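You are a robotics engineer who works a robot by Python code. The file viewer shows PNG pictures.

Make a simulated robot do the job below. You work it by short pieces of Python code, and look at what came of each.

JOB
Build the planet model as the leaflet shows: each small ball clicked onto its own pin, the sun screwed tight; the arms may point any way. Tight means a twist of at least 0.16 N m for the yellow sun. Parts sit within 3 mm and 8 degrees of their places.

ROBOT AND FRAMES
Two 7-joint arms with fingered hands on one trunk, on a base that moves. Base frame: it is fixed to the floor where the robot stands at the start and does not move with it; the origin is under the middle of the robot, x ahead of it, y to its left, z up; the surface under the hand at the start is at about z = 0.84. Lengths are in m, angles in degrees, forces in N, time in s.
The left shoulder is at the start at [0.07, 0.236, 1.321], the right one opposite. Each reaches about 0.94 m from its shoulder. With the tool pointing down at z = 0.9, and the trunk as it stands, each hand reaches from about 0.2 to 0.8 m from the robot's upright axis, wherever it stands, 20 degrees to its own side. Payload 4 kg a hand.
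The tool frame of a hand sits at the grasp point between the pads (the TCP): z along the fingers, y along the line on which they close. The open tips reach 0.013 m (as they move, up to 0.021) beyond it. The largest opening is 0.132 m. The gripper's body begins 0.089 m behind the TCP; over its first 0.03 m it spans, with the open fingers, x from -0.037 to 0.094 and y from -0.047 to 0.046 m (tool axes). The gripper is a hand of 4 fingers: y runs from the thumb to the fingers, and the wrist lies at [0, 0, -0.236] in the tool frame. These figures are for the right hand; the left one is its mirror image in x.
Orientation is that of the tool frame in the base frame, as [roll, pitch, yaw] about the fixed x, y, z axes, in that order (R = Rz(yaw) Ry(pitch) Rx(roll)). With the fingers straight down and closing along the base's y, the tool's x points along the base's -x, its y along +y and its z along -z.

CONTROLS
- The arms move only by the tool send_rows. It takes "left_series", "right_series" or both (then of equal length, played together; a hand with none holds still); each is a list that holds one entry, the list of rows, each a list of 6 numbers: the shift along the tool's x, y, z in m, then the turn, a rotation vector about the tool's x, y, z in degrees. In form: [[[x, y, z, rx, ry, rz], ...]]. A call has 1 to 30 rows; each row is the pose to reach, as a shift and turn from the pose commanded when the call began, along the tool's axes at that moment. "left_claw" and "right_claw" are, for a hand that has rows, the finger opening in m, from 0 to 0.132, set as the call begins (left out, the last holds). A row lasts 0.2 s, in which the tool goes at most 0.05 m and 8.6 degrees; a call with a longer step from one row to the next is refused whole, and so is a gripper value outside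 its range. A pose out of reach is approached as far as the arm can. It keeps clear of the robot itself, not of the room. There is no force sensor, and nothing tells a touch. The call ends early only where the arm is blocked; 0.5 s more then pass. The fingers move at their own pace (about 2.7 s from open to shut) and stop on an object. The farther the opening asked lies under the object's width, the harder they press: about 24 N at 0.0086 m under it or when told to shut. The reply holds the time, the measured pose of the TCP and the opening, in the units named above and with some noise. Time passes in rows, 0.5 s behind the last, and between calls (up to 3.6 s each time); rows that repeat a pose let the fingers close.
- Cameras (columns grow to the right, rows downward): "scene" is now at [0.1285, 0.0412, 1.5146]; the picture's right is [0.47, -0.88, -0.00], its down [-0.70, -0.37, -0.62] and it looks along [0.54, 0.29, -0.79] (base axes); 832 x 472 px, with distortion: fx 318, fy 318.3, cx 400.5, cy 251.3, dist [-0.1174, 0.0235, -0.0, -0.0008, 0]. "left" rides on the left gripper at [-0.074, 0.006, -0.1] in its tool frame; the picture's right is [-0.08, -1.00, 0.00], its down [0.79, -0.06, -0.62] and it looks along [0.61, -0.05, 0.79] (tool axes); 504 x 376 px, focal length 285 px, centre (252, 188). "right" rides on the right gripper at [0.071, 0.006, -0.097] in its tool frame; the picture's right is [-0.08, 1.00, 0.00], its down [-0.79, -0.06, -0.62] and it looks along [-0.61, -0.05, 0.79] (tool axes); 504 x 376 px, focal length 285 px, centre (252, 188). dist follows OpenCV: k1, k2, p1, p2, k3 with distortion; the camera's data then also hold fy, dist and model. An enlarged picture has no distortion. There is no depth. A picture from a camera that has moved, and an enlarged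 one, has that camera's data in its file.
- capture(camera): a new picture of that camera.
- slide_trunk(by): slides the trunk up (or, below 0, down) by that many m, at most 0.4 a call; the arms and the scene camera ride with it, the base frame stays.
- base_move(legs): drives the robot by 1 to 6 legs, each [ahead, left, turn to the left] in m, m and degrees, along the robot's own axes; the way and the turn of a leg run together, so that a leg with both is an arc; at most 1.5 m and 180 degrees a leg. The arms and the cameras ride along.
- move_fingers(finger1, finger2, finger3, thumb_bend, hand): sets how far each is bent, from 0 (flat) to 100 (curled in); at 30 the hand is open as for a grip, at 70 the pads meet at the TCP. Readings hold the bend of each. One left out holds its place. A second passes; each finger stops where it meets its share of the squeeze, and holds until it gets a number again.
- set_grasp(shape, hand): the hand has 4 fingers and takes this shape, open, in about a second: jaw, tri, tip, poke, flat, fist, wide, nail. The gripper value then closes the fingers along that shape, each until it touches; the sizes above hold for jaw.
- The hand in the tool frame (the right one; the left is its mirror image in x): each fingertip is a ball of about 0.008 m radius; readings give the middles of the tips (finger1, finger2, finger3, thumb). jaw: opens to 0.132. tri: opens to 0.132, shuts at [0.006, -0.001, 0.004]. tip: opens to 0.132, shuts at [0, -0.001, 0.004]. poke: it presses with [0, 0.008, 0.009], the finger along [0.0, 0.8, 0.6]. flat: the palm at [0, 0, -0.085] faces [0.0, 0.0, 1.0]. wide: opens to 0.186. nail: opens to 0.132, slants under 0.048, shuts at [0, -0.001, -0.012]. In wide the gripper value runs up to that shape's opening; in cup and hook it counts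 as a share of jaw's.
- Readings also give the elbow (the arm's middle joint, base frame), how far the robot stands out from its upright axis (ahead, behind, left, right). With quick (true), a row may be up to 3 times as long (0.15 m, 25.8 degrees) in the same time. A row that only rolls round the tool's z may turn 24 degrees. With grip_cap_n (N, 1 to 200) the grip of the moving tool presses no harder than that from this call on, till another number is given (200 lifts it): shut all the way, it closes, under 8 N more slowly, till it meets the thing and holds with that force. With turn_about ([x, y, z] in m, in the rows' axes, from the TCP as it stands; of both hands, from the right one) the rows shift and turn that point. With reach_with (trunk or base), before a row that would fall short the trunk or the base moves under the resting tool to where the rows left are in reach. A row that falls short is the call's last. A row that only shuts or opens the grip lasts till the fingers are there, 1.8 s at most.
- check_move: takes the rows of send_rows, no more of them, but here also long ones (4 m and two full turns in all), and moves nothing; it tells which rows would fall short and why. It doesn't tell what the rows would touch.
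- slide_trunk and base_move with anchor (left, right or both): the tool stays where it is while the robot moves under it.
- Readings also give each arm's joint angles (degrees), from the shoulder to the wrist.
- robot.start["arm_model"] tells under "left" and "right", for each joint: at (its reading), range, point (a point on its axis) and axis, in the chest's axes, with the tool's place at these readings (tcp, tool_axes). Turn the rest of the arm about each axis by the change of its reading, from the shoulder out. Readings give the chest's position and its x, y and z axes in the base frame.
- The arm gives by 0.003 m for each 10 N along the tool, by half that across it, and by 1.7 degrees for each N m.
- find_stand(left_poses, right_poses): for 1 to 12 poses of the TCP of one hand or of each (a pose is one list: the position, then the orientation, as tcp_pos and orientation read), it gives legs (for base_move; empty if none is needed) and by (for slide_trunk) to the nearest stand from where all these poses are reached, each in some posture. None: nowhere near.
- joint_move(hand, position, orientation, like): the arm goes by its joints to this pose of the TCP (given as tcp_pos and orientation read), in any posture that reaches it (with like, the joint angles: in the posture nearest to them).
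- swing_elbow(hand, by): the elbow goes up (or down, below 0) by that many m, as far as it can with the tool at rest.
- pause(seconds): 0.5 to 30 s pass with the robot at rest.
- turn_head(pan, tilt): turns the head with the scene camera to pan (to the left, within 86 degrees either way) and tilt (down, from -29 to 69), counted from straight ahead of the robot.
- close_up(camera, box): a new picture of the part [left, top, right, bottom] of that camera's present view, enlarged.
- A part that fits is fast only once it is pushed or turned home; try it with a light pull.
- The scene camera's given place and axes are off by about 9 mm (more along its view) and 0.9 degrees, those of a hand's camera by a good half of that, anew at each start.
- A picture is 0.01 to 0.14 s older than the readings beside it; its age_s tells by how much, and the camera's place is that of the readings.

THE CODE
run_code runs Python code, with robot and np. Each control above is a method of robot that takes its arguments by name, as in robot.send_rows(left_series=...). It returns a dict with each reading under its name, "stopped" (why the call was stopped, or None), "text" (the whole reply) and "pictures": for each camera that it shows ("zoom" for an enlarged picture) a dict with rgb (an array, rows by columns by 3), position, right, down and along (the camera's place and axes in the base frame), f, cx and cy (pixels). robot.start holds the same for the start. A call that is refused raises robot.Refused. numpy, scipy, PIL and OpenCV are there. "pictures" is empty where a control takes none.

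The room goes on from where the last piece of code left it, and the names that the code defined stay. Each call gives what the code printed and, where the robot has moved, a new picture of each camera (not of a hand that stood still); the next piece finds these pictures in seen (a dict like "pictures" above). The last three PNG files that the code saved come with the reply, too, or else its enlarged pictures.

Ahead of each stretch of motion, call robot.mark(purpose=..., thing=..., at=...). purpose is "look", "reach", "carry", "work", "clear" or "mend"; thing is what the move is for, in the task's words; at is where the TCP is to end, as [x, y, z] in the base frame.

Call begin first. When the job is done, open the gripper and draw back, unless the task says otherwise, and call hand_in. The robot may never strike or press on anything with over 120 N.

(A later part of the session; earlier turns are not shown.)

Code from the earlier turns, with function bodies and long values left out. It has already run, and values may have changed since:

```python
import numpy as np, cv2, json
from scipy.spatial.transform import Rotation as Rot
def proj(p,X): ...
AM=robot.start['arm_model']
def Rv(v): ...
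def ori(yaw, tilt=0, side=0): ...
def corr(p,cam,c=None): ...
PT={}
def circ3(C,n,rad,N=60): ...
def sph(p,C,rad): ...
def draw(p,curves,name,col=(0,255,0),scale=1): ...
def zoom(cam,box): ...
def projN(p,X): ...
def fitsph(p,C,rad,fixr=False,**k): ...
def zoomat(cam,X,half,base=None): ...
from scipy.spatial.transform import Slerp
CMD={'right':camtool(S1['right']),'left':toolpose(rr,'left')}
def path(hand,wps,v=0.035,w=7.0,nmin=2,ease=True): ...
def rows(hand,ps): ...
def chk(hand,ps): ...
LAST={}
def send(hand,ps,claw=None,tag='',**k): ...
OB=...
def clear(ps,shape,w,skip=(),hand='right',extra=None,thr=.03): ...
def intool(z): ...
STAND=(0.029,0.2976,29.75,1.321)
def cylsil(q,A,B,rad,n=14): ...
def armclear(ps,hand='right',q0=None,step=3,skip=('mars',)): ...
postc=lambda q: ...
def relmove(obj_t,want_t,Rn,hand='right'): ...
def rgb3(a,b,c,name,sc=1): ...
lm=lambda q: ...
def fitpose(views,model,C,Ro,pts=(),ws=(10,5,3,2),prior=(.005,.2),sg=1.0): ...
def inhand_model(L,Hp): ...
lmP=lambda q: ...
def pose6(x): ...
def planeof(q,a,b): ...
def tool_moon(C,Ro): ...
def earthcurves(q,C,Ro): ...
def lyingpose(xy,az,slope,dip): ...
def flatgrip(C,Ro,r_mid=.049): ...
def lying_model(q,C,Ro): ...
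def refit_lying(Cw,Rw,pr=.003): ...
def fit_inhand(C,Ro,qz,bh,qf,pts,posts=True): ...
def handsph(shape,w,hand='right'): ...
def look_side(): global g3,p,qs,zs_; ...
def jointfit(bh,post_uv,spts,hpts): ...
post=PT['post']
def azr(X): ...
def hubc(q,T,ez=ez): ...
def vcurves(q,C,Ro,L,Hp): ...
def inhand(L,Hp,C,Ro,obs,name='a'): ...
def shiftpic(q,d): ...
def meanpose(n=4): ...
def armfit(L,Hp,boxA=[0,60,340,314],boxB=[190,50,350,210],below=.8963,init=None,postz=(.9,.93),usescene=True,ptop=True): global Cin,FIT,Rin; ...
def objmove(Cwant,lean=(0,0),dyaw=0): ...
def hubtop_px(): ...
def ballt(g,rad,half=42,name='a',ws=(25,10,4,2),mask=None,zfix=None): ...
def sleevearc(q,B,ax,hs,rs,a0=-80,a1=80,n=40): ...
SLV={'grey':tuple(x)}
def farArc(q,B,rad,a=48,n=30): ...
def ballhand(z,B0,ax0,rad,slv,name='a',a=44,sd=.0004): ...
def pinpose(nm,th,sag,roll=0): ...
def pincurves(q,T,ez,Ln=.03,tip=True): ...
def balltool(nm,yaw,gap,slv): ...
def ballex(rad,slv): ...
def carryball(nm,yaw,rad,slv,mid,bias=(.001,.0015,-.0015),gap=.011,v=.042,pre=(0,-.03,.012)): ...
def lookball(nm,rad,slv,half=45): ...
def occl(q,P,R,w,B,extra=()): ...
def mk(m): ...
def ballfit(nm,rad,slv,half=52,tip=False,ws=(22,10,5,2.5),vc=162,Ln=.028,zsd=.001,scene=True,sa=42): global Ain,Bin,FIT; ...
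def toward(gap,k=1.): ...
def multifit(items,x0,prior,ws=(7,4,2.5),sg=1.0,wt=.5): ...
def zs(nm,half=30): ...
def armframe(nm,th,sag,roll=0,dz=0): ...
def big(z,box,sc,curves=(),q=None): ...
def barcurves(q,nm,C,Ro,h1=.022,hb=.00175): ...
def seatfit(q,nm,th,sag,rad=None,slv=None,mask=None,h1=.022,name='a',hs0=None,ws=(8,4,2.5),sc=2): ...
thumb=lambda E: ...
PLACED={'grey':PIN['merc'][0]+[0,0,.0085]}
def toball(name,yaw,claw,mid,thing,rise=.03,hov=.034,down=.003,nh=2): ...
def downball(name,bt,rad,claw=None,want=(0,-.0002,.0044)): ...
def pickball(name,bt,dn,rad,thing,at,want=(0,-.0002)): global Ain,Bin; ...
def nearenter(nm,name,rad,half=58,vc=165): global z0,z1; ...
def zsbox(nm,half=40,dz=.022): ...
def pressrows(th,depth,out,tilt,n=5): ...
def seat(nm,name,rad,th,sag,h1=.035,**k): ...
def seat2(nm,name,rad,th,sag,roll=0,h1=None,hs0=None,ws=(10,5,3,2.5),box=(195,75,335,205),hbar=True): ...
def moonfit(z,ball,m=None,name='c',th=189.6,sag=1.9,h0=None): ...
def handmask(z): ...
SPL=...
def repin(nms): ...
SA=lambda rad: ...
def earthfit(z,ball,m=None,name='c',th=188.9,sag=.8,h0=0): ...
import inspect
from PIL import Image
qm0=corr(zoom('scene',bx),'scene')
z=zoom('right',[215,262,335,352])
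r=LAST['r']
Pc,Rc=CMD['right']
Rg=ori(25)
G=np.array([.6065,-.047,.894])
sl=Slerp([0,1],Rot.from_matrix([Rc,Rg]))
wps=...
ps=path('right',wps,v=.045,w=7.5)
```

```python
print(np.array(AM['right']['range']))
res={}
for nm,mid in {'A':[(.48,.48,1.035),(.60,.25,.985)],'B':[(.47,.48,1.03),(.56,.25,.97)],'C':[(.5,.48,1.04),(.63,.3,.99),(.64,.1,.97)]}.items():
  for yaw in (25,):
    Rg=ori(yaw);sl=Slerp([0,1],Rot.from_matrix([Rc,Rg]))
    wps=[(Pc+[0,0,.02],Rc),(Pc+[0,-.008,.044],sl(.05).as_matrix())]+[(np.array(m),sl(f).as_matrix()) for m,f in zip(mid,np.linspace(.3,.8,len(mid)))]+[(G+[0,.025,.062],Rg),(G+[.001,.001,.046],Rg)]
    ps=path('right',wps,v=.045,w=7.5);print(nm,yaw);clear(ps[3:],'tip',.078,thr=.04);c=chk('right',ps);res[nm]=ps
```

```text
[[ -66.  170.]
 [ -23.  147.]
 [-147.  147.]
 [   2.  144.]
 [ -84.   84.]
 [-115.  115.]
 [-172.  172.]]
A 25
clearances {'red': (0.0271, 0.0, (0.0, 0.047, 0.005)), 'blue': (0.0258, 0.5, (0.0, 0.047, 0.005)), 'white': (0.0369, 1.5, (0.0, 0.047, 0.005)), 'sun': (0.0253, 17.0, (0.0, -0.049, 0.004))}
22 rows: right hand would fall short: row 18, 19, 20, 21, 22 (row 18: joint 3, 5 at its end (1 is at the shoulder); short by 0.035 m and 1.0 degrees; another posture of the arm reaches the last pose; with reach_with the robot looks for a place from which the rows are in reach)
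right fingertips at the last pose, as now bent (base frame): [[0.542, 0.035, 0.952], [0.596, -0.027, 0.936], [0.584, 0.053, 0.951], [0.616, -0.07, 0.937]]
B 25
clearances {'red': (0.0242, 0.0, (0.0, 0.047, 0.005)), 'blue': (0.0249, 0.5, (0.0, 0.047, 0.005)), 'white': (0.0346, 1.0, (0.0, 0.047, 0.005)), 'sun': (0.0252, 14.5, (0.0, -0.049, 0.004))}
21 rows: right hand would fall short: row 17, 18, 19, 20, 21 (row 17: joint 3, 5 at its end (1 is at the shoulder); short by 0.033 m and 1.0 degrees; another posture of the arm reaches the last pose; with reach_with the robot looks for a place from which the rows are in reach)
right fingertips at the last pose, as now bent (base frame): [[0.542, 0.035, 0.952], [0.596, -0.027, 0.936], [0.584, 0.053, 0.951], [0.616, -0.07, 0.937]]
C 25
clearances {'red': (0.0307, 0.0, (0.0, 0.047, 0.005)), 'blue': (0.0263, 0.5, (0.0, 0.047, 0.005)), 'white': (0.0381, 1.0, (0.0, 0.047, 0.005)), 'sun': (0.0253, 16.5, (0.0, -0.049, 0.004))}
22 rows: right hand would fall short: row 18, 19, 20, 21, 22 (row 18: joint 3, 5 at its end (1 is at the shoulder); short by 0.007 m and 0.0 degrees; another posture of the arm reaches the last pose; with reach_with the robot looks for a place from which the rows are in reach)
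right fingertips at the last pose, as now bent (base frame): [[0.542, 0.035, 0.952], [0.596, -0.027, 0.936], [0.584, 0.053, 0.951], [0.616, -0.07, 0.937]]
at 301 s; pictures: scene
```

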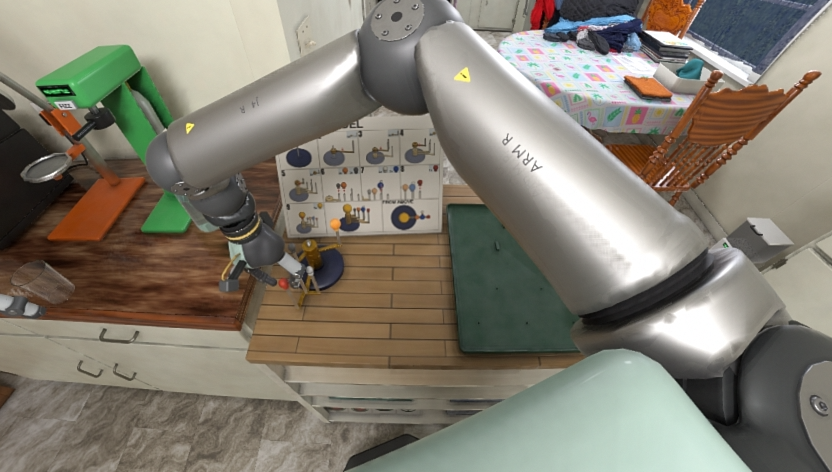

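```python
def mkpath(mid,yaw=25,v=.045,lean=None,hov=.046):
    Rg=ori(yaw);sl=Slerp([0,1],Rot.from_matrix([Rc,Rg]))
    L=[np.eye(3)]*len(mid) if lean is None else [Rv(np.radians(l)) for l in lean]
    wps=[(Pc+[0,0,.02],Rc),(Pc+[0,-.008,.046],sl(.05).as_matrix())]+[(np.array(m),l@sl(f).as_matrix()) for m,f,l in zip(mid,np.linspace(.3,.8,len(mid)),L)]+[(G+[.012,.025,hov+.012],Rg),(G+[.001,.001,hov],Rg)]
    return path('right',wps,v=v,w=7.5)
for nm,a in {'D':dict(mid=[(.51,.48,1.04),(.65,.3,.97),(.68,.1,.95)]),'E':dict(mid=[(.51,.48,1.04),(.65,.3,.97),(.68,.1,.95)],v=.036),'F':dict(mid=[(.5,.48,1.04),(.62,.3,.96),(.64,.1,.93)],v=.036),
   'G':dict(mid=[(.5,.48,1.04),(.62,.3,.97),(.64,.1,.95)],lean=[(0,-4,0),(0,-12,0),(0,-8,0)]),'H':dict(mid=[(.5,.48,1.04),(.62,.3,.97),(.64,.1,.95)],lean=[(-4,0,0),(-12,0,0),(-8,0,0)]),'I':dict(mid=[(.5,.48,1.04),(.62,.3,.97),(.64,.1,.95)],lean=[(4,0,0),(12,0,0),(8,0,0)])}.items():
    ps=mkpath(**a);print(nm,len(ps))
    if len(ps)<=30:
        c=robot.check_move(right_series=[rows('right',ps)]);print('  ',c['text'].split('\n')[0][:200]);res[nm]=ps
```

```text
D 23
   right hand would fall short: row 20, 21, 22, 23 (row 20: joint 3, 5 at its end (1 is at the shoulder); short by 0.017 m and 1.0 degrees; another posture of the arm reaches the last pose; with reach_wi
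E 28
   right hand would fall short: row 24, 25, 26, 27, 28 (row 24: joint 5 at its end (1 is at the shoulder); short by 0.007 m and 0.0 degrees; another posture of the arm reaches the last pose; with reach_w
F 27
   right hand would fall short: row 23, 24, 25, 26, 27 (row 23: joint 5 at its end (1 is at the shoulder); short by 0.009 m and 0.0 degrees; another posture of the arm reaches the last pose; with reach_w
G 22
   every row is in reach
H 22
   right hand would fall short: row 19, 20, 21, 22 (row 19: joint 3, 5 at its end (1 is at the shoulder); short by 0.018 m and 2.0 degrees; another posture of the arm reaches the last pose; with reach_wi
I 22
   every row is in reach
at 301 s; pictures: scene
```

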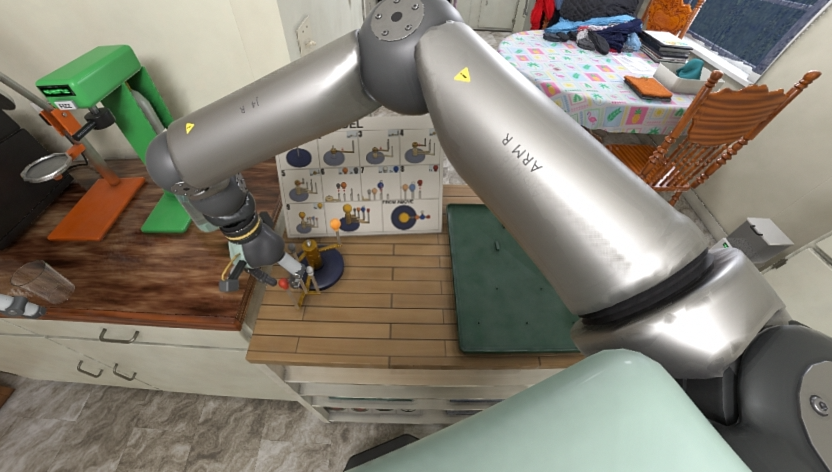

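```python
ps=res['G'];clear(ps[:4],'tip',.05,thr=.03);clear(ps[3:],'tip',.078,thr=.06)
robot.mark(purpose='reach',thing='yellow sun',at=[0.6065,-0.047,0.898])
r=send('right',ps,claw=.078,tag='to sun')
Pm,Rm,sd=meanpose();g=Rm.T@(G-Pm);print('expected',g*1e3)
bt,z=ballt(g,.0279,half=95,ws=(25,10,4,2))
print('world',Pm+Rm@bt)
```

```text
clearances {'red': (0.0152, 0.0, (0.0, 0.033, 0.005)), 'blue': (0.0156, 0.0, (0.0, -0.035, 0.004)), 'white': (0.0234, 0.0, (0.0, -0.035, 0.004)), 'mars': (0.0277, 0.0, (0.0, 0.033, 0.005))}
clearances {'red': (0.0313, 0.0, (0.0, 0.047, 0.005)), 'blue': (0.0266, 0.5, (0.0, 0.047, 0.005)), 'white': (0.0383, 1.0, (0.0, 0.047, 0.005)), 'mars': (0.0524, 0.0, (0.0, 0.047, 0.005)), 'earth': (0.0526, 1.0, (0.0, 0.047, 0.005)), 'grey': (0.0578, 1.5, (-0.023, 0.103, -0.011)), 'orange': (0.0478, 4.5, (-0.023, 0.103, -0.011)), 'sun': (0.0257, 18.0, (0.0, -0.049, 0.004))}
to sun t 307.2 stopped None | cmd [ 0.6075 -0.046   0.94  ] read-cmd mm [-0.6 -2.5 -0.2] deg [ 0.22 -0.01 -0.1 ] w 0.0775
   cam-cmd mm [-2.37 -3.11 -0.31] deg [ 0.3  -0.14 -0.09]
   tips [[0.0227, 0.1033, -0.0126], [-0.0004, 0.0473, 0.0045], [-0.0234, 0.1013, -0.0108], [0.0, -0.0495, 0.004]] q [88.2, 99.0, -96.6, 103.8, -81.4, -1.6, 9.5]
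expected [-1.5831  1.204  45.7244]
ball in tool [-1.36  1.19 47.34] (60, 60, 0.23)
world [ 0.6063 -0.0471  0.8924]
at 307 s; pictures: scene, right, a.png
```

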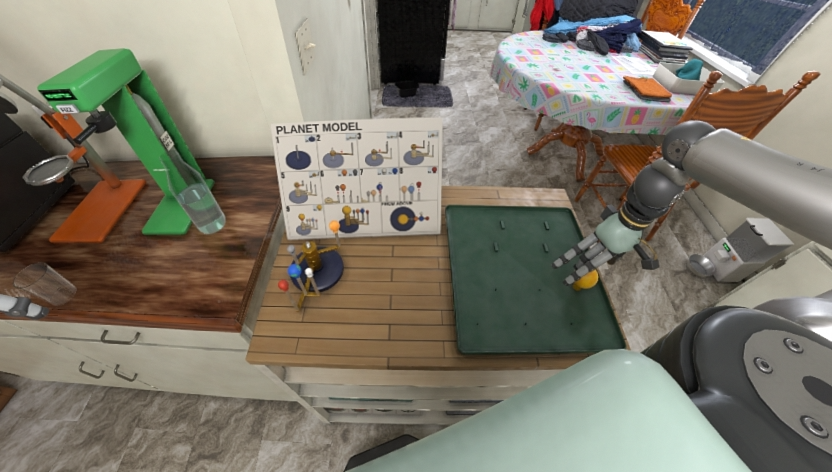

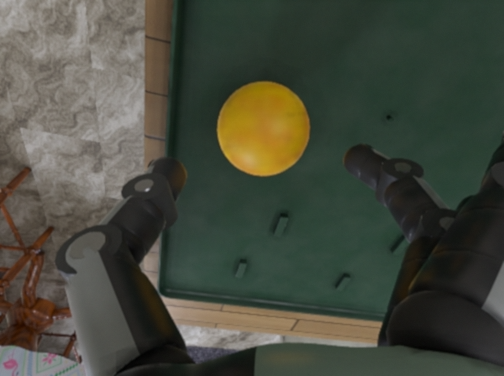

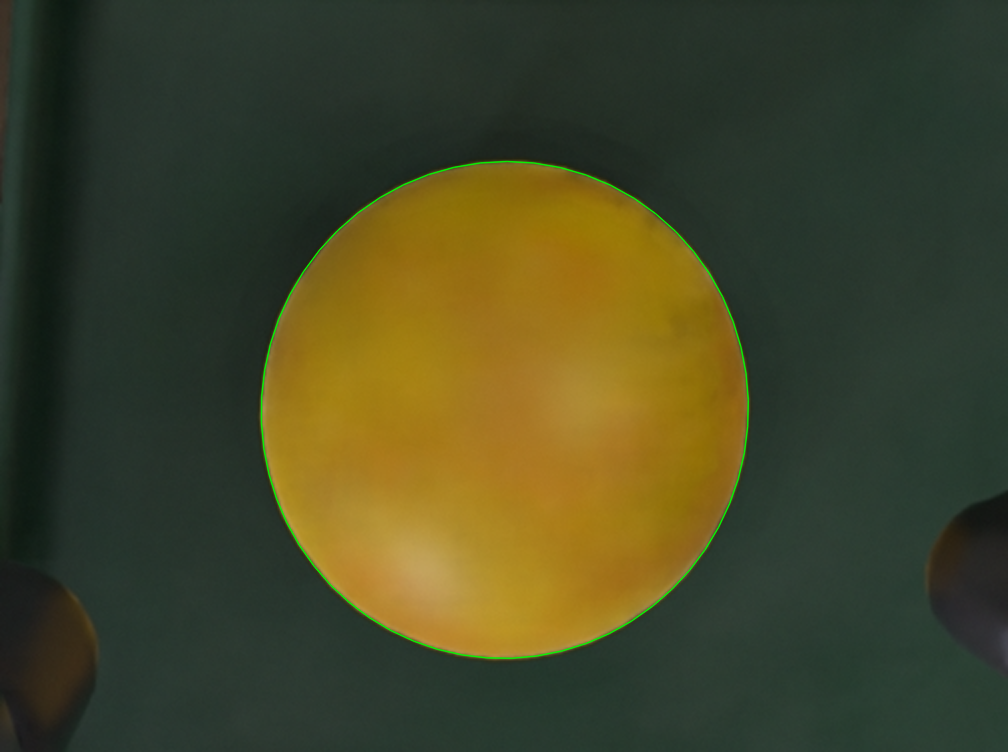

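```python
p=corr(robot.capture(camera='scene')['pictures']['scene'],'scene');u,v=proj(p,[.54,.6,.94]);bxm=[u-60,v-34,u+60,v+34];qmod0=corr(zoom('scene',bxm),'scene')
u,v=proj(p,post+[0,0,.008]);bxp=[u-36,v-20.4,u+36,v+20.4];qp0=corr(zoom('scene',bxp),'scene');print(bxp)
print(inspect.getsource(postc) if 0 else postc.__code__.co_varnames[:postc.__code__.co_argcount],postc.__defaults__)
cs=[]
for k in PLACED:
    rad={'grey':.00845,'orange':.012,'white':.00724,'blue':.01345,'red':.00997}[k]
    cs.append(sph(qmod0,PLACED[k],rad))
draw(qmod0,cs,'a',scale=1.5)
draw(qp0,[circ3(post,np.array([0,0,1.]),.003),circ3(np.r_[post[:2],.9323],np.array([0,0,1.]),.017)]+cylsil(qp0,post-[0,0,.016],post-[0,0,.001],.004),'b',scale=1.5)
zs=corr(zoomat('scene',G-[0,0,.015],30),'scene');Cw=Pm+Rm@bt
draw(zs,[sph(zs,Cw,.0279),sleevearc(zs,Cw,np.array([0,0,-1.]),.047,.011)],'c',scale=1.5)
```

```text
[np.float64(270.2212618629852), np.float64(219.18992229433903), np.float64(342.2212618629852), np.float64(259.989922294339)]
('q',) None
at 307 s; pictures: a.png, b.png, c.png
```

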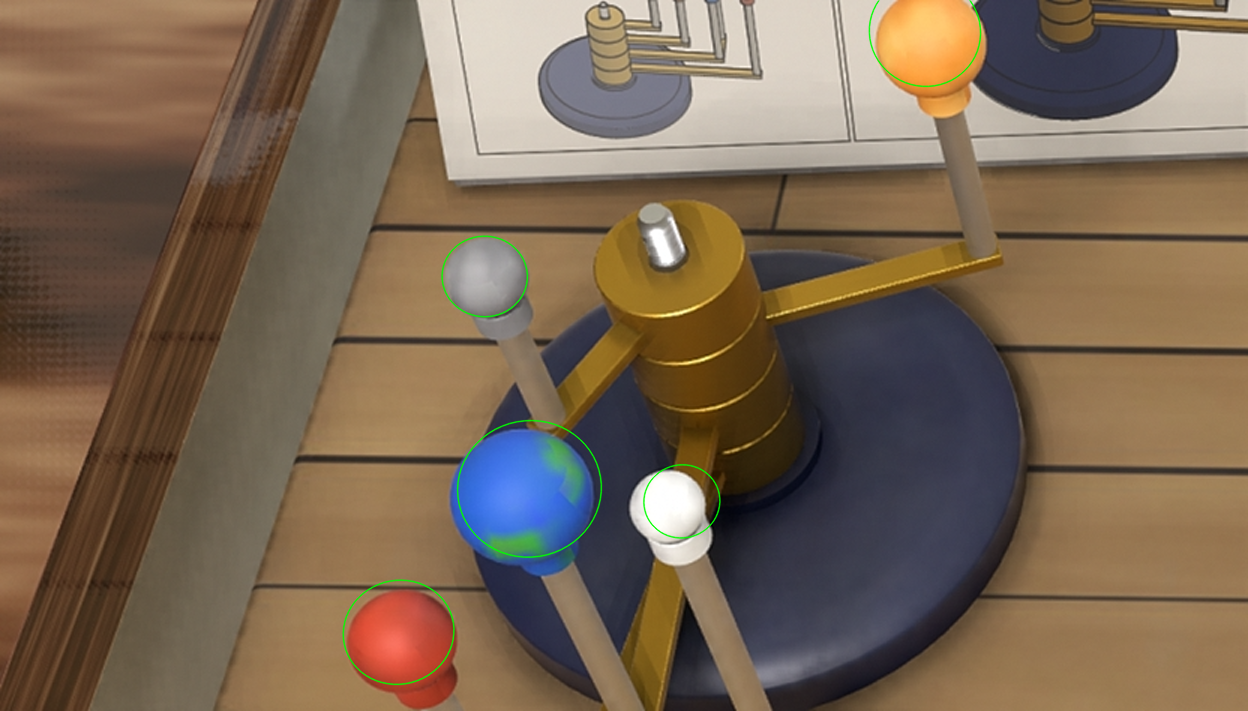

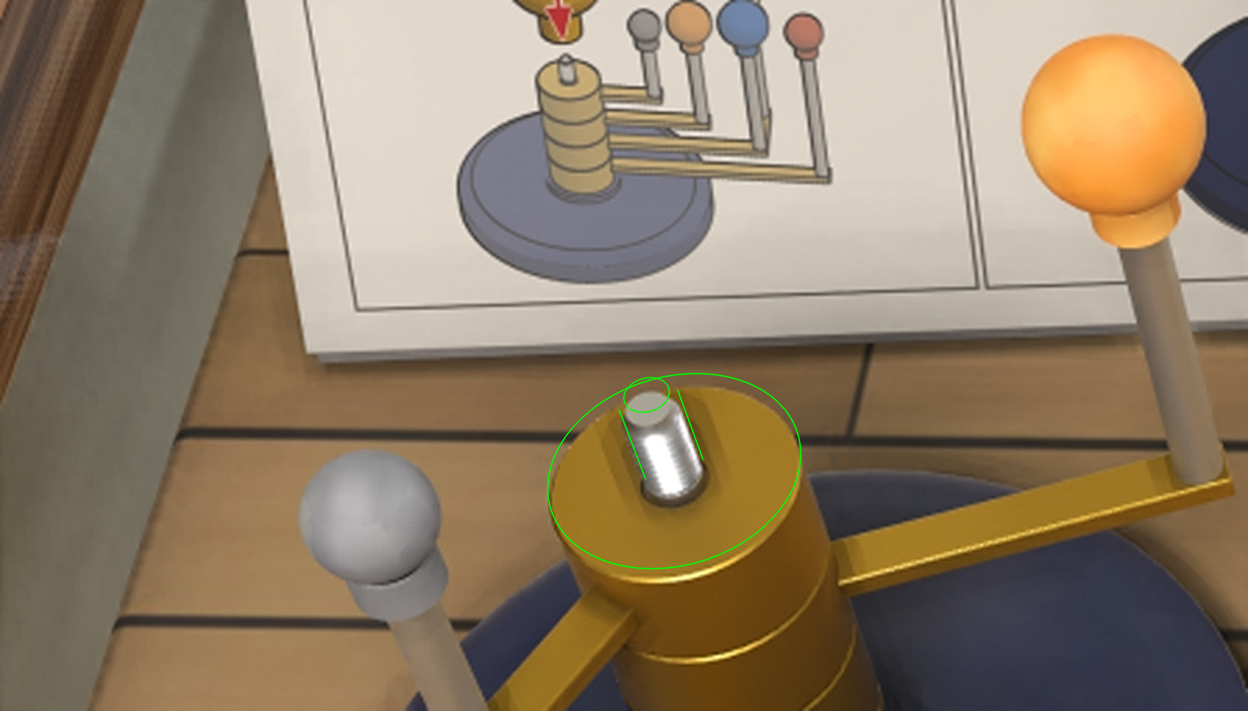

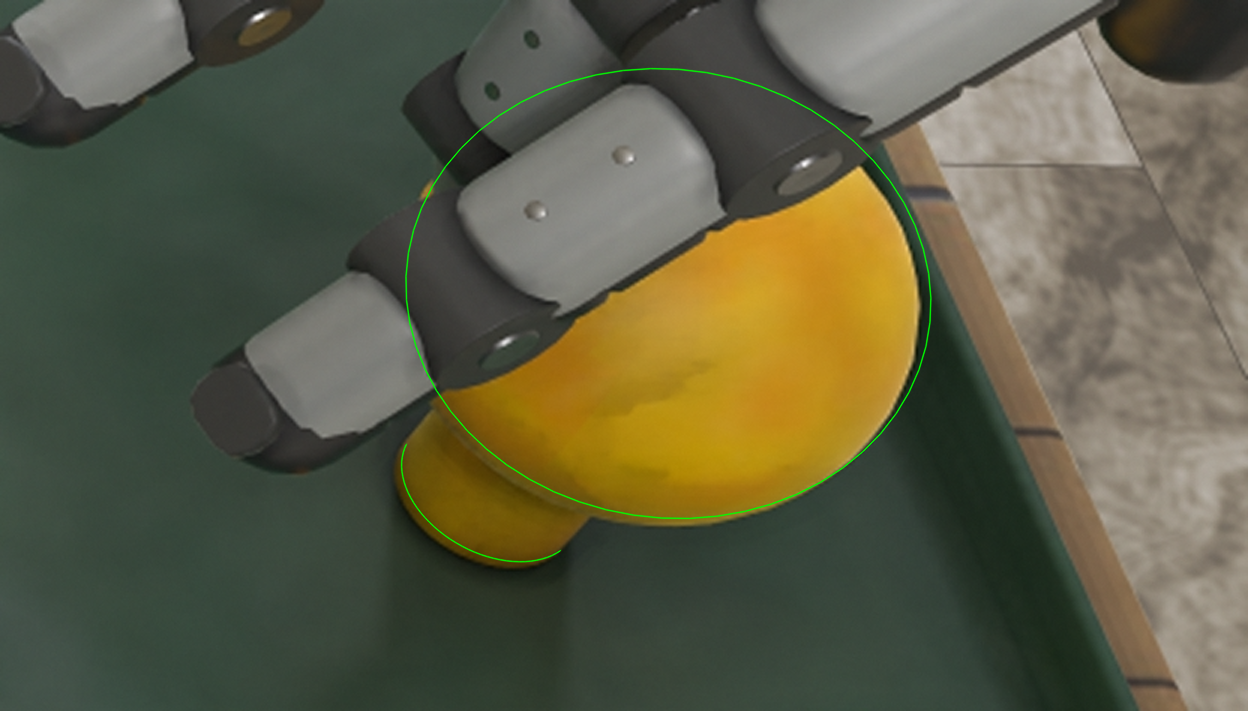

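```python
dn=np.array([0,0,-1.])
rr,dd=np.array(zs['right']),np.array(zs['down'])
def cf(x,q):
    C=Cw+rr*x[0]+dd*x[1]
    return [sph(q,C,.0279+x[4]),sleevearc(q,C,dn,x[2],x[3],-80,80,30)]+cylsil(q,C+dn*(x[2]-.008),C+dn*x[2],x[3],8)
def msk(E):
    X=E*1.5
    return ((X[:,1]-400)>(X[:,0]-430)*(-235/430.)+18)|((X[:,1]>440)&(X[:,0]>380))
x=multifit([(lambda x:zs,cf,msk)],[-.0006,.0006,.047,.011,0],lambda x:np.r_[x[4]/.0003],ws=(10,6,3,2.5));print(x*1e3)
draw(zs,cf(x,zs),'a',scale=1.5)
for i in range(3):
    p=robot.capture(camera='scene')['pictures']['scene'];print(np.round(p['position'],4),np.round(p['along'],4),np.round(p['right'],4))
print(np.round(qm0['position'],4),np.round(qm0['along'],4));print(np.round(qp0['position'],4),np.round(qp0['along'],4));print(LAST['r']['chest position'],LAST['r']['chest axes'])
```

```text
n 73 in1px 73 med 0.24
[-1.2371  1.0643 46.3984 10.9561 -0.1243]
[0.1574 0.3354 1.4937] [ 0.6086  0.082  -0.7892] [ 0.1337 -0.991   0.0002]
[0.1574 0.3354 1.4937] [ 0.6086  0.082  -0.7892] [ 0.1337 -0.991   0.0002]
[0.1574 0.3354 1.4937] [ 0.6086  0.082  -0.7892] [ 0.1337 -0.991   0.0002]
[0.1554 0.3373 1.499 ] [ 0.6037  0.0829 -0.7929]
[0.1557 0.3331 1.5014] [ 0.6039  0.0853 -0.7925]
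[0.0311, 0.2999, 1.2993] [[0.8683, 0.4961, -0.0021], [-0.4961, 0.8683, 0.0006], [0.0021, 0.0005, 1.0]]
at 307 s; pictures: a.png
```

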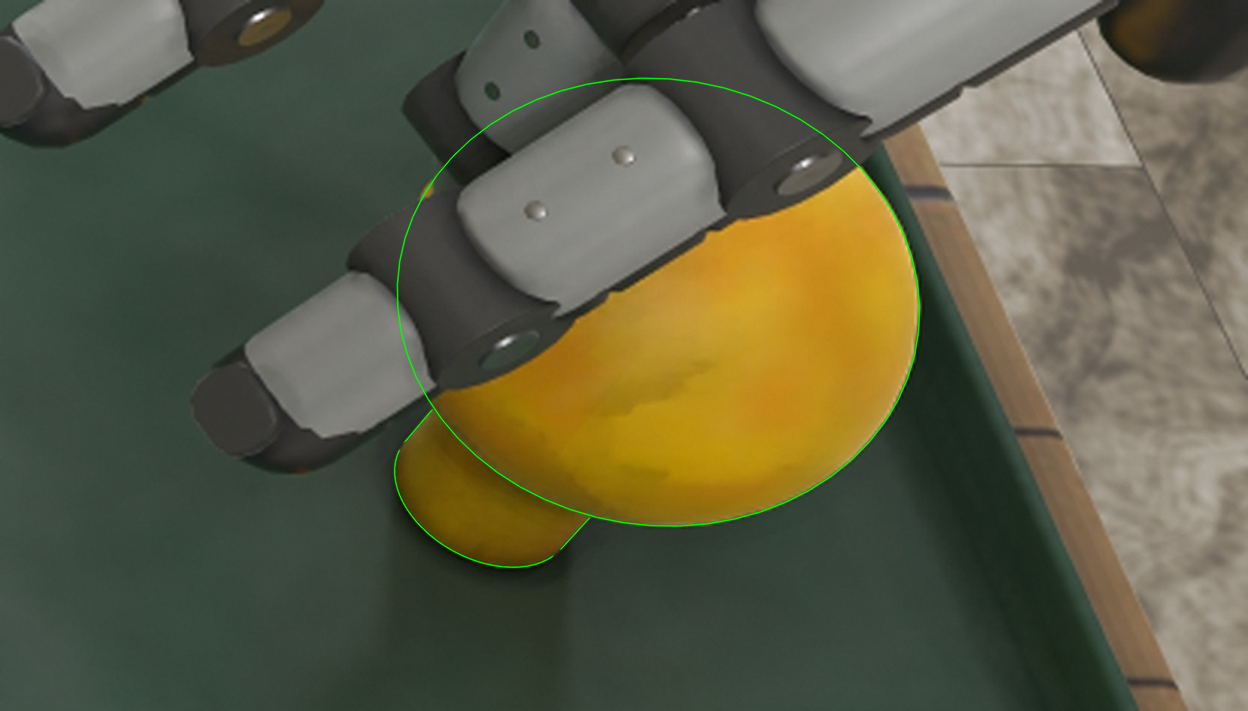

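```python
SLV['sun']=(.0465,.01098);RS=.0279
Pc,Rc=CMD['right'];want=np.array([0,-.0004,.0044]);Pg=relmove(bt,want,Rc)
ps=path('right',[(Pg+[0,0,.022],Rc),(Pg,Rc)],v=.012)
r=send('right',ps,claw=.066,tag='down sun')
Pm,Rm,sd=meanpose();bt2,zpre=ballt(want,RS,half=110,ws=(15,8,4,2));print(Pm+Rm@bt2)
```

```text
down sun t 309.4 stopped None | cmd [ 0.6081 -0.044   0.8971] read-cmd mm [-1.5 -1.6  0.1] deg [ 0.22 -0.01 -0.1 ] w 0.0653
   cam-cmd mm [-2.83 -1.23  0.29] deg [ 0.23 -0.04 -0.  ]
   tips [[0.0227, 0.1033, -0.0126], [0.0005, 0.04, 0.005], [-0.0225, 0.1018, -0.0108], [0.0003, -0.0413, 0.0033]] q [84.1, 97.2, -100.6, 102.5, -73.4, -2.6, 9.6]
ball in tool [-0.56 -2.5   4.04] (59, 60, 0.23)
[ 0.6071 -0.0473  0.8933]
at 309 s; pictures: scene, right, a.png
```

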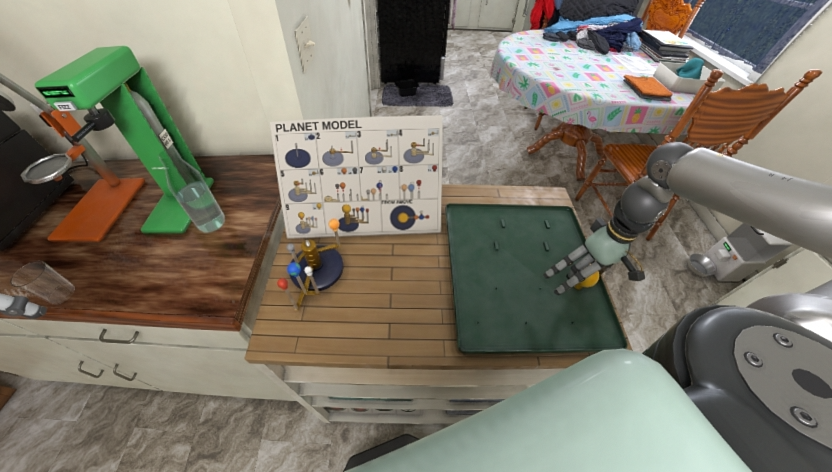

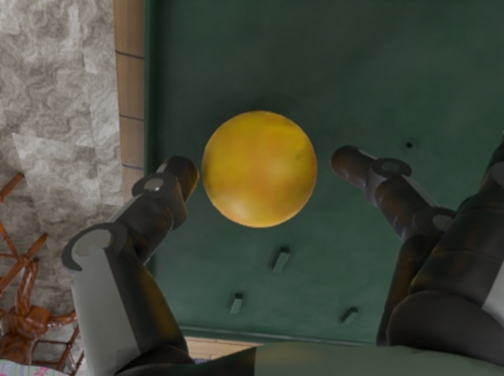

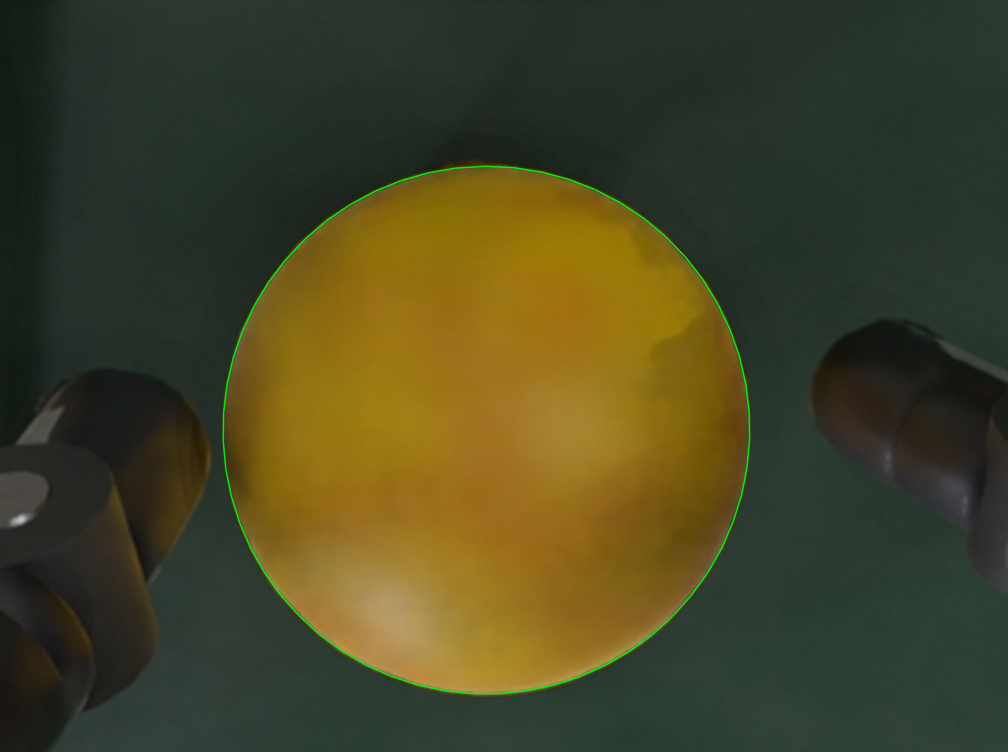

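```python
Pc,Rc=CMD['right'];Pg=relmove(bt2,[0,-.0001,.0042],Rc)
r=send('right',[(Pg,Rc)],tag='centre')
r=send('right',[(Pg,Rc)],claw=.0475,tag='grip sun')
HELD=('sun',)
def sunhand(B0,name='a',ws=(10,5,3,2),half=70):
    p=robot.capture(camera='right')['pictures']['right'];u,v=proj(intool(p),B0);z=zoom('right',[u-half*1.25,v-half*1.0,u+half*1.25,v+half*.866]);q=intool(z)
    u,v=proj(q,B0);rp=np.linalg.norm(projN(q,np.array(sph(q,B0,RS)))-[u,v],axis=1).mean()
    def m(E):
        a=np.degrees(np.arctan2(-(E[:,1]-v),E[:,0]-u))%360
        return ((a>32)&(a<70))|((a>112)&(a<150))|((a>215)&(a<330))
    C=fitsph(q,B0,RS,fixr=True,ws=ws,mask=m);print('sun in tool',np.round(C[0]*1e3,2),C[2]);draw(q,[sph(q,C[0],RS)],name,scale=2);return C[0],z
Bs,zg=sunhand(np.array([0,-.0001,.0042]))
```

```text
centre t 309.8 stopped None | cmd [ 0.6096 -0.0459  0.8972] read-cmd mm [-3.  -2.2  0.4] deg [ 0.31  0.04 -0.1 ] w 0.0653
   cam-cmd mm [-3.34 -1.63 -0.69] deg [ 0.26 -0.01 -0.16]
   tips [[0.0227, 0.1033, -0.0126], [0.0005, 0.04, 0.005], [-0.0225, 0.1018, -0.0108], [0.0003, -0.0413, 0.0033]] q [84.0, 97.2, -100.5, 102.0, -73.4, -2.5, 9.2]
grip sun t 311.1 stopped None | cmd [ 0.6096 -0.0459  0.8972] read-cmd mm [-3.  -2.1  0.2] deg [ 0.31  0.04 -0.1 ] w 0.0481
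   cam-cmd mm [-3.24 -1.52 -0.79] deg [ 0.26 -0.01 -0.15]
   tips [[0.0233, 0.0957, -0.0068], [-0.0002, 0.0314, 0.0054], [-0.0234, 0.0941, -0.005], [0.0, -0.0335, 0.0024]] q [84.0, 97.2, -100.5, 102.0, -73.4, -2.5, 9.2]
sun in tool [-0.3  -0.88  3.85] (31, 60, 0.21)
at 311 s; pictures: scene, right, a.png
```

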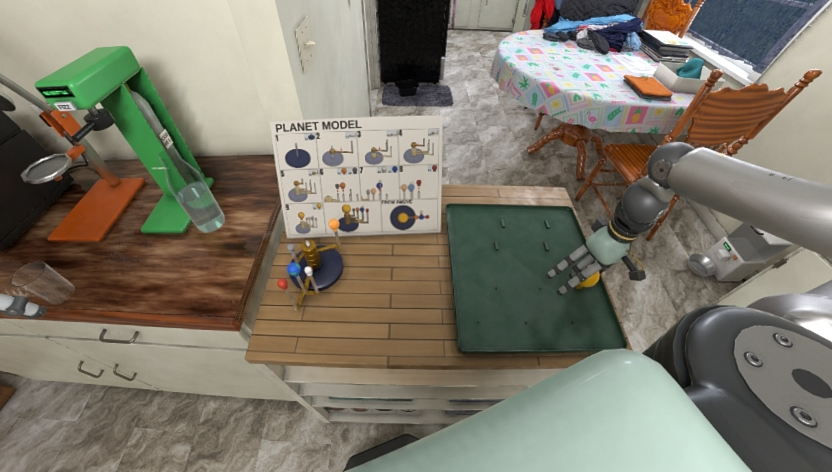

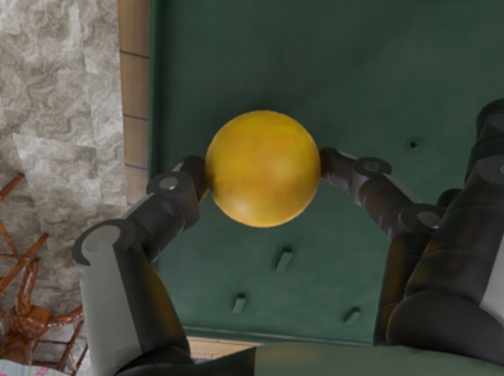

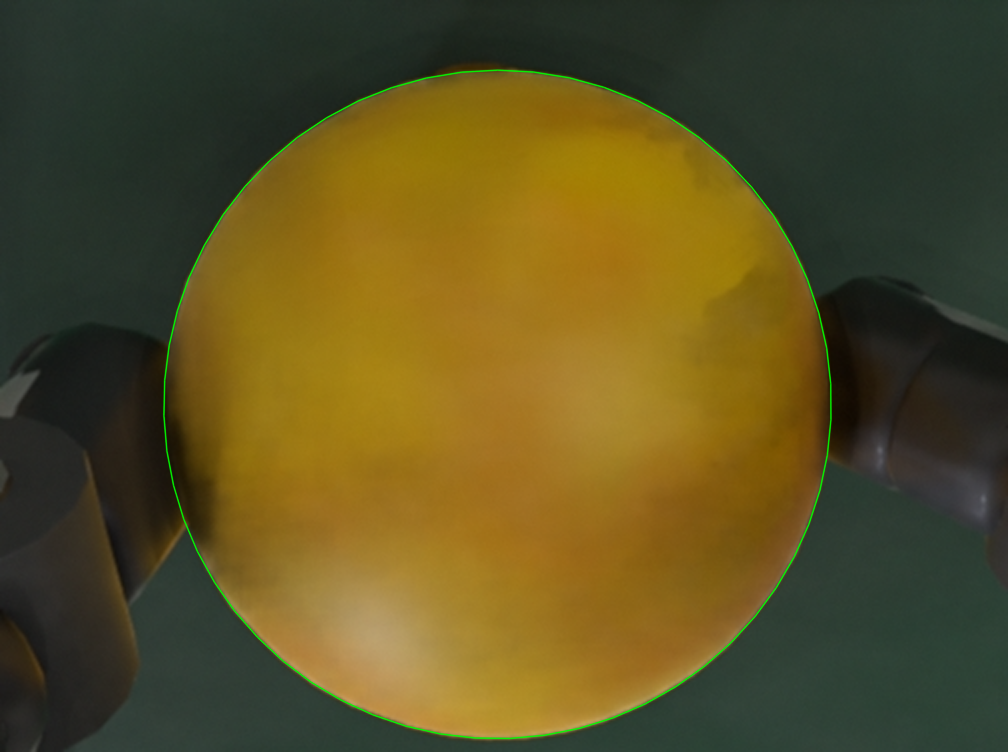

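```python
robot.mark(purpose='carry',thing='yellow sun',at=[0.575,0.607,1.005])
Pc,Rc=CMD['right']
r=send('right',[(Pc+[0,0,z],Rc) for z in(0,.002,.007,.015,.026,.038)],claw=.0438,tag='lift sun')
Bs,zg2=sunhand(Bs);rgb3(zg,zg2,zg2,'b',2)
Pm,Rm,sd=meanpose();Cw=Pm+Rm@Bs;zs=corr(zoomat('scene',Cw-[0,0,.015],30),'scene')
draw(zs,[sph(zs,Cw,.0279),sleevearc(zs,Cw,dn,.0465,.011)],'c',scale=1.5)
```

```text
lift sun t 312.8 stopped None | cmd [ 0.6096 -0.0459  0.9352] read-cmd mm [-3.  -1.2  0.6] deg [ 0.31  0.04 -0.1 ] w 0.0471
   cam-cmd mm [-2.77 -1.54  1.46] deg [ 0.35 -0.1   0.03]
   tips [[0.0227, 0.0785, 0.0043], [-0.0002, 0.0314, 0.0054], [-0.0231, 0.0834, 0.0012], [0.0001, -0.0344, 0.0037]] q [86.0, 98.8, -94.9, 103.8, -80.9, -1.3, 9.8]
sun in tool [-0.35 -0.42  4.36] (32, 60, 0.17)
at 313 s; pictures: scene, right, a.png, b.png, c.png
```

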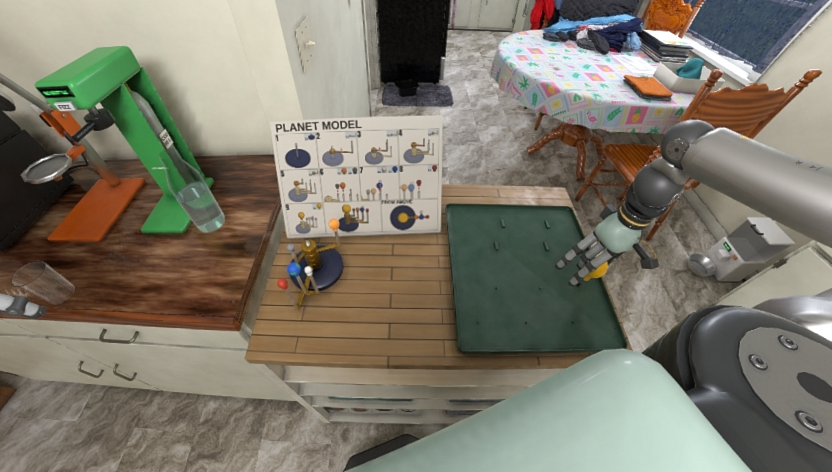

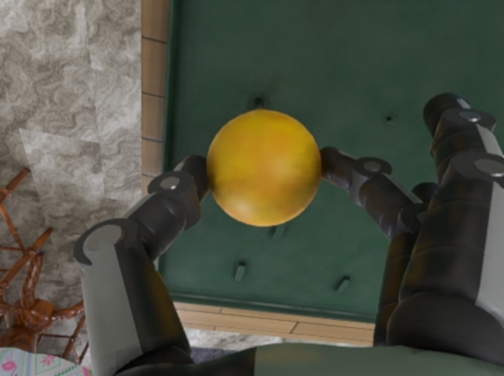

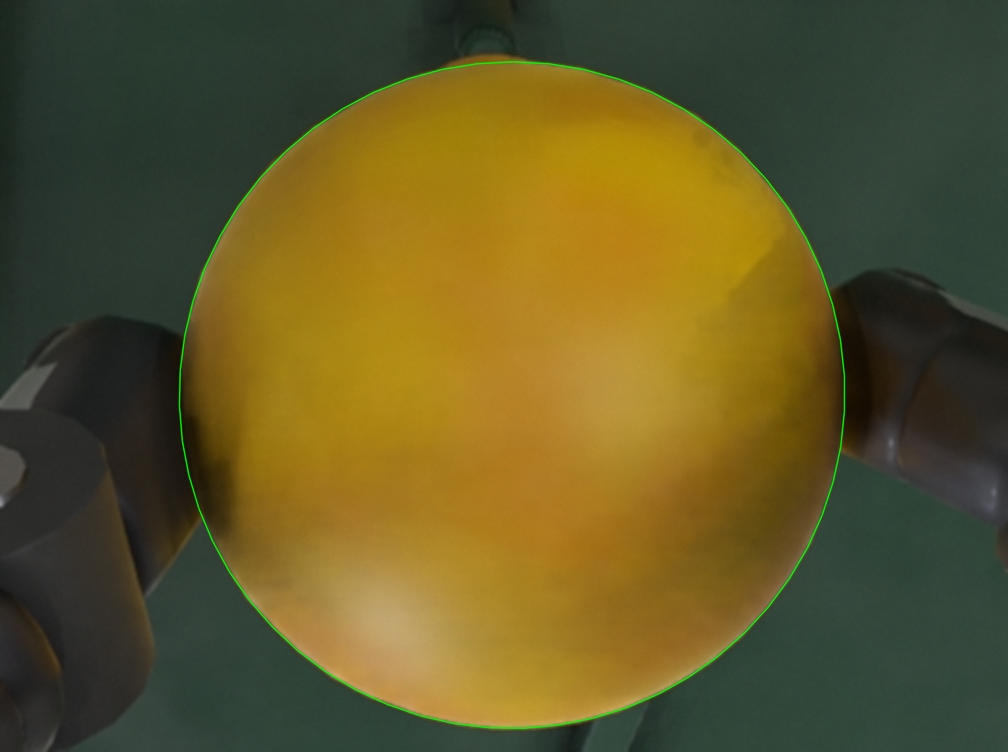

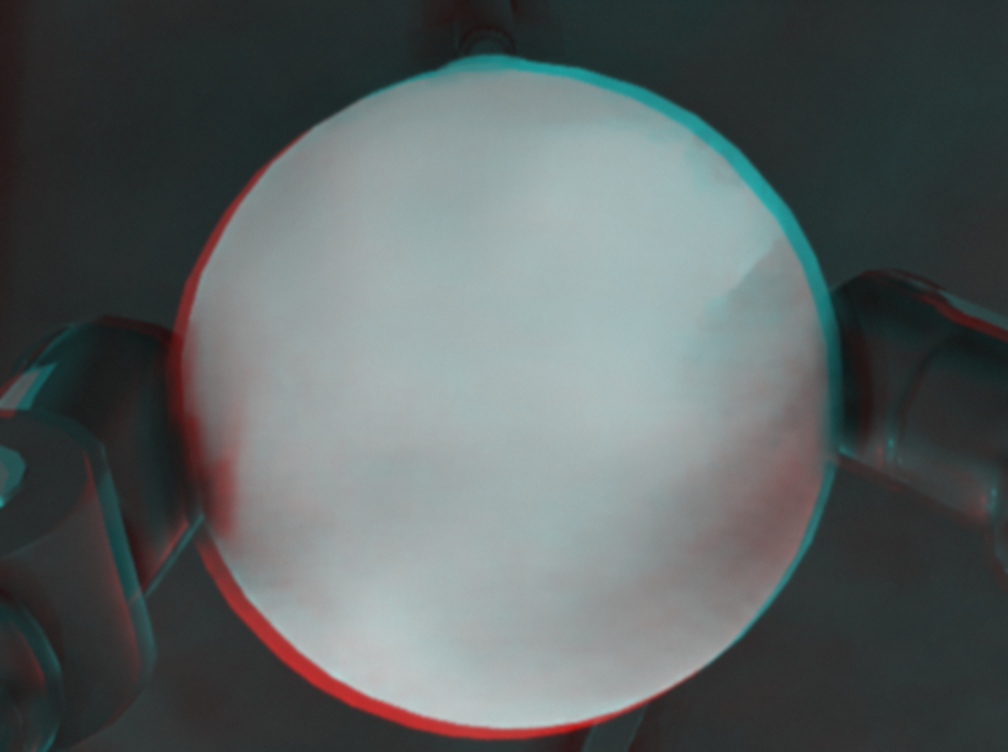

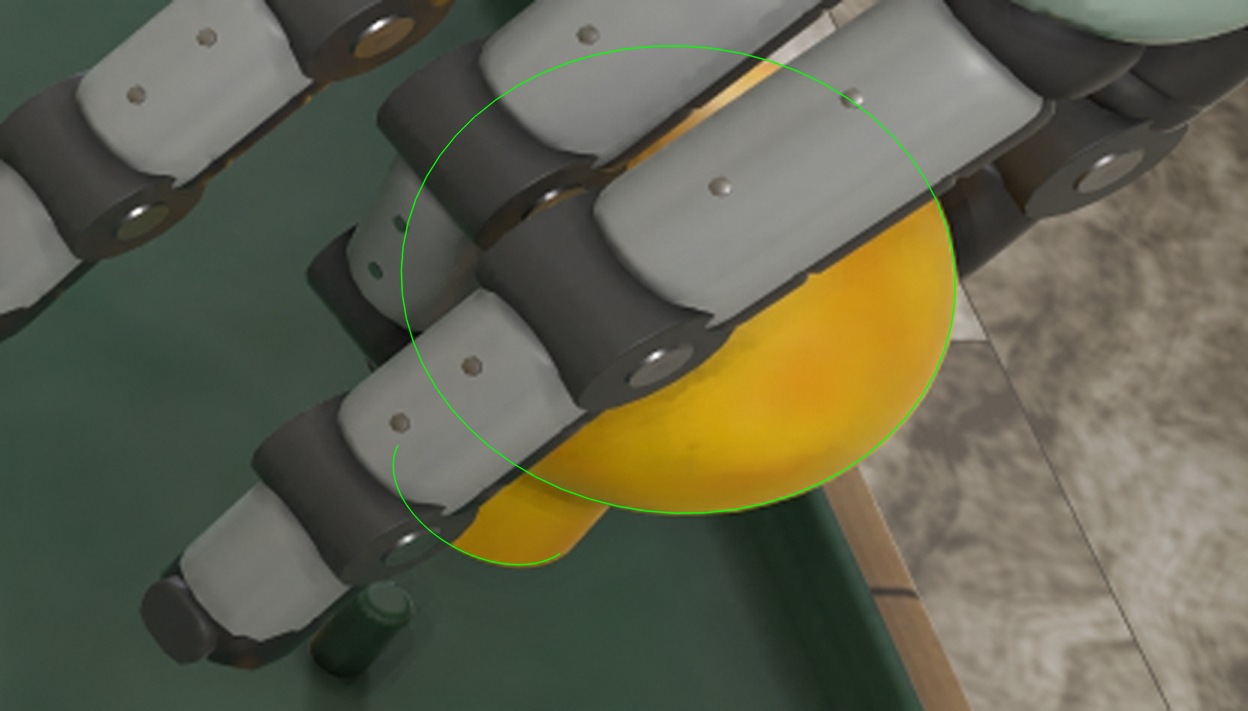

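```python
Ain=np.array([0,0,1.]);Bin=Bs.copy()
sunex=np.array([np.r_[Bs,.028]]+[np.r_[Bs+[0,0,z],.011] for z in(.03,.0365)])
Pc,Rc=CMD['right'];Rh=ori(44);sl=Slerp([0,1],Rot.from_matrix([Rc,Rh]))
Ph=np.r_[post[:2],post[2]+.011+.0465]-Rh@Bs+[.0015,.0013,-.0015];print(Ph)
def mk2(lean,mid):
    wps=[(np.array(m),Rv(np.radians(l))@sl(f).as_matrix()) for m,f,l in zip(mid,np.linspace(.1,.85,len(mid)),lean)]+[(Ph+[0,-.012,.035],Rh),(Ph,Rh)]
    return path('right',wps,v=.04,w=7)
for nm,(lean,mid) in {'A':([(0,0,0)]*3,[(.62,.03,.96),(.6,.28,1.01),(.57,.48,1.05)]),'B':([(0,-5,0),(0,-7,0),(0,-2,0)],[(.62,.03,.96),(.6,.28,1.01),(.57,.48,1.05)])}.items():
    ps=mk2(lean,mid);print(nm);clear(ps,'tip',.048,skip=('sun',),extra=np.vstack([sunex,SPL]),thr=.04);c=chk('right',ps);res[nm]=ps
```

```text
[0.5758 0.6077 1.0088]
A
clearances {'orange': (0.0194, 17.0, (-0.0, -0.0, 0.041)), 'venus': (0.04, 17.0, (-0.0, -0.0, 0.041)), 'grey': (0.0192, 21.0, (-0.0, -0.0, 0.004)), 'post': (0.0082, 21.0, (-0.0, -0.0, 0.041)), 'merc': (0.0261, 21.0, (-0.0, -0.0, 0.041))}
22 rows: right hand would fall short: row 15, 16, 17, 18, 19, 20, 21, 22 (row 15: joint 1, 2 at its end (1 is at the shoulder); short by 0.025 m and 1.0 degrees; another posture of the arm reaches the last pose; with reach_with the robot looks for a place from which the rows are in reach)
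right fingertips at the last pose, as now bent (base frame): [[0.504, 0.647, 1.008], [0.553, 0.629, 1.007], [0.534, 0.682, 1.011], [0.599, 0.582, 1.008]]
B
clearances {'orange': (0.019, 17.0, (-0.0, -0.0, 0.041)), 'venus': (0.0396, 17.0, (-0.0, -0.0, 0.041)), 'grey': (0.0192, 21.0, (-0.0, -0.0, 0.004)), 'post': (0.0082, 21.0, (-0.0, -0.0, 0.041)), 'merc': (0.0261, 21.0, (-0.0, -0.0, 0.041))}
22 rows: right hand would fall short: row 15, 16, 17, 18, 19, 20, 21, 22 (row 15: joint 1, 2 at its end (1 is at the shoulder); short by 0.025 m and 1.0 degrees; another posture of the arm reaches the last pose; with reach_with the robot looks for a place from which the rows are in reach)
right fingertips at the last pose, as now bent (base frame): [[0.504, 0.647, 1.008], [0.553, 0.629, 1.007], [0.534, 0.682, 1.011], [0.599, 0.582, 1.008]]
at 313 s; pictures: scene
```

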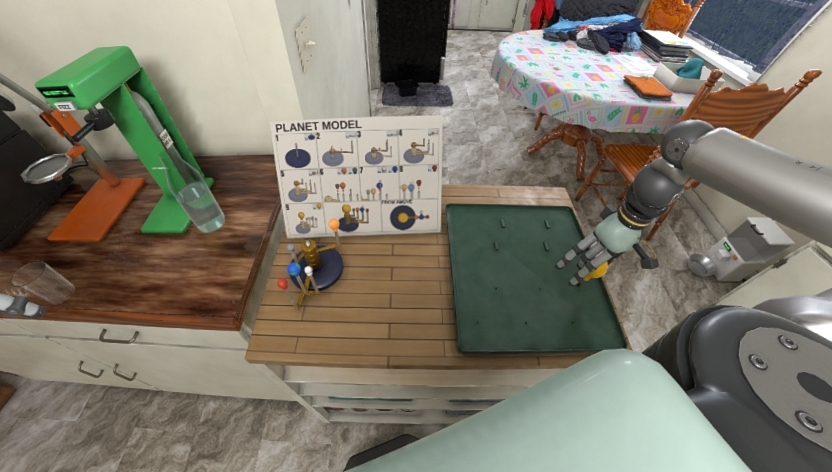

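```python
armclear(res['A'],step=2,skip=())
var={'C':([(0,-8,0),(0,-12,0),(0,-4,0)],[(.64,.08,.96),(.62,.3,.98),(.56,.48,1.045)]),
'D':([(0,0,0)]*3,[(.58,.06,.95),(.53,.28,.97),(.53,.48,1.04)]),
'E':([(0,0,0)]*3,[(.55,.06,.95),(.47,.28,.97),(.5,.48,1.04)]),
'F':([(0,0,0)]*3,[(.65,.06,.95),(.66,.28,.97),(.58,.48,1.045)]),
'G':([(8,0,0),(12,0,0),(4,0,0)],[(.62,.06,.96),(.58,.28,.98),(.55,.48,1.045)]),
'H':([(0,8,0),(0,12,0),(0,4,0)],[(.62,.06,.96),(.58,.28,.98),(.55,.48,1.045)])}
for nm,(lean,mid) in var.items():
    ps=mk2(lean,mid);c=robot.check_move(right_series=[rows('right',ps)]);print(nm,len(ps),c['text'].split('\n')[0][:170]);res[nm]=ps
```

```text
[ 84.  96. -98. 102. -77.  -2.  11.] elb [ 0.37 -0.18  1.32] j5 [ 0.613 -0.04   1.253] j6 [ 0.611 -0.038  1.175] sun 0.117
[ 86.  92. -96. 105. -80.  -2.  16.] elb [ 0.4  -0.16  1.32] j5 [0.62  0.    1.267] j6 [0.618 0.003 1.188] sun 0.137
[ 88.  85. -94. 109. -84.  -2.  26.] elb [ 0.43 -0.14  1.32] j5 [0.622 0.069 1.285] j6 [0.619 0.071 1.206] sun 0.178
[  97.   75. -103.  112.  -84.   -0.   36.] elb [ 0.47 -0.1   1.33] j5 [0.615 0.144 1.3  ] j6 [0.614 0.144 1.221] sun 0.23
[  99.   65. -103.  112.  -84.    2.   44.] elb [ 0.51 -0.05  1.34] j5 [0.605 0.219 1.313] j6 [0.607 0.218 1.235] leaflet 0.225
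[ 100.   53. -102.  109.  -84.    4.   51.] elb [0.54 0.02 1.35] j5 [0.593 0.292 1.327] j6 [0.599 0.291 1.249] leaflet 0.22
[ 101.   42. -102.  104.  -84.    7.   55.] elb [0.55 0.08 1.37] j5 [0.576 0.363 1.345] j6 [0.586 0.364 1.267] orange 0.209
[ 102.   30. -101.   96.  -84.   10.   56.] elb [0.55 0.15 1.38] j5 [0.559 0.435 1.36 ] j6 [0.573 0.436 1.283] orange 0.182
[ 102.   17. -102.   82.  -83.   13.   52.] elb [0.53 0.23 1.39] j5 [0.553 0.511 1.363] j6 [0.571 0.513 1.286] orange 0.162
[ 102.    2. -107.   60.  -82.   18.   44.] elb [0.5  0.31 1.38] j5 [0.551 0.588 1.356] j6 [0.576 0.587 1.282] orange 0.158
[  99.   -2. -109.   53.  -80.   19.   42.] elb [0.48 0.34 1.37] j5 [0.55  0.608 1.33 ] j6 [0.576 0.606 1.256] orange 0.138
[  98.   -3. -110.   53.  -79.   19.   41.] elb [0.48 0.34 1.36] j5 [0.551 0.61  1.319] j6 [0.576 0.608 1.245] orange 0.129
C 23 every row is in reach
D 23 right hand would fall short: row 15, 16, 17, 18, 19, 20, 21, 22, 23 (row 15: joint 1, 2 at its end (1 is at the shoulder); short by 0.011 m and 0.0 degrees; another postu
E 24 right hand would fall short: row 16, 17, 18, 19, 20, 21, 22, 23, 24 (row 16: joint 1, 2 at its end (1 is at the shoulder); short by 0.039 m and 1.0 degrees; another postu
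F 23 every row is in reach
G 22 every row is in reach
H 22 right hand would fall short: row 15, 16, 17, 18, 19, 20, 21, 22 (row 15: joint 1, 2 at its end (1 is at the shoulder); short by 0.032 m and 2.0 degrees; another posture o
at 313 s; pictures: scene
```

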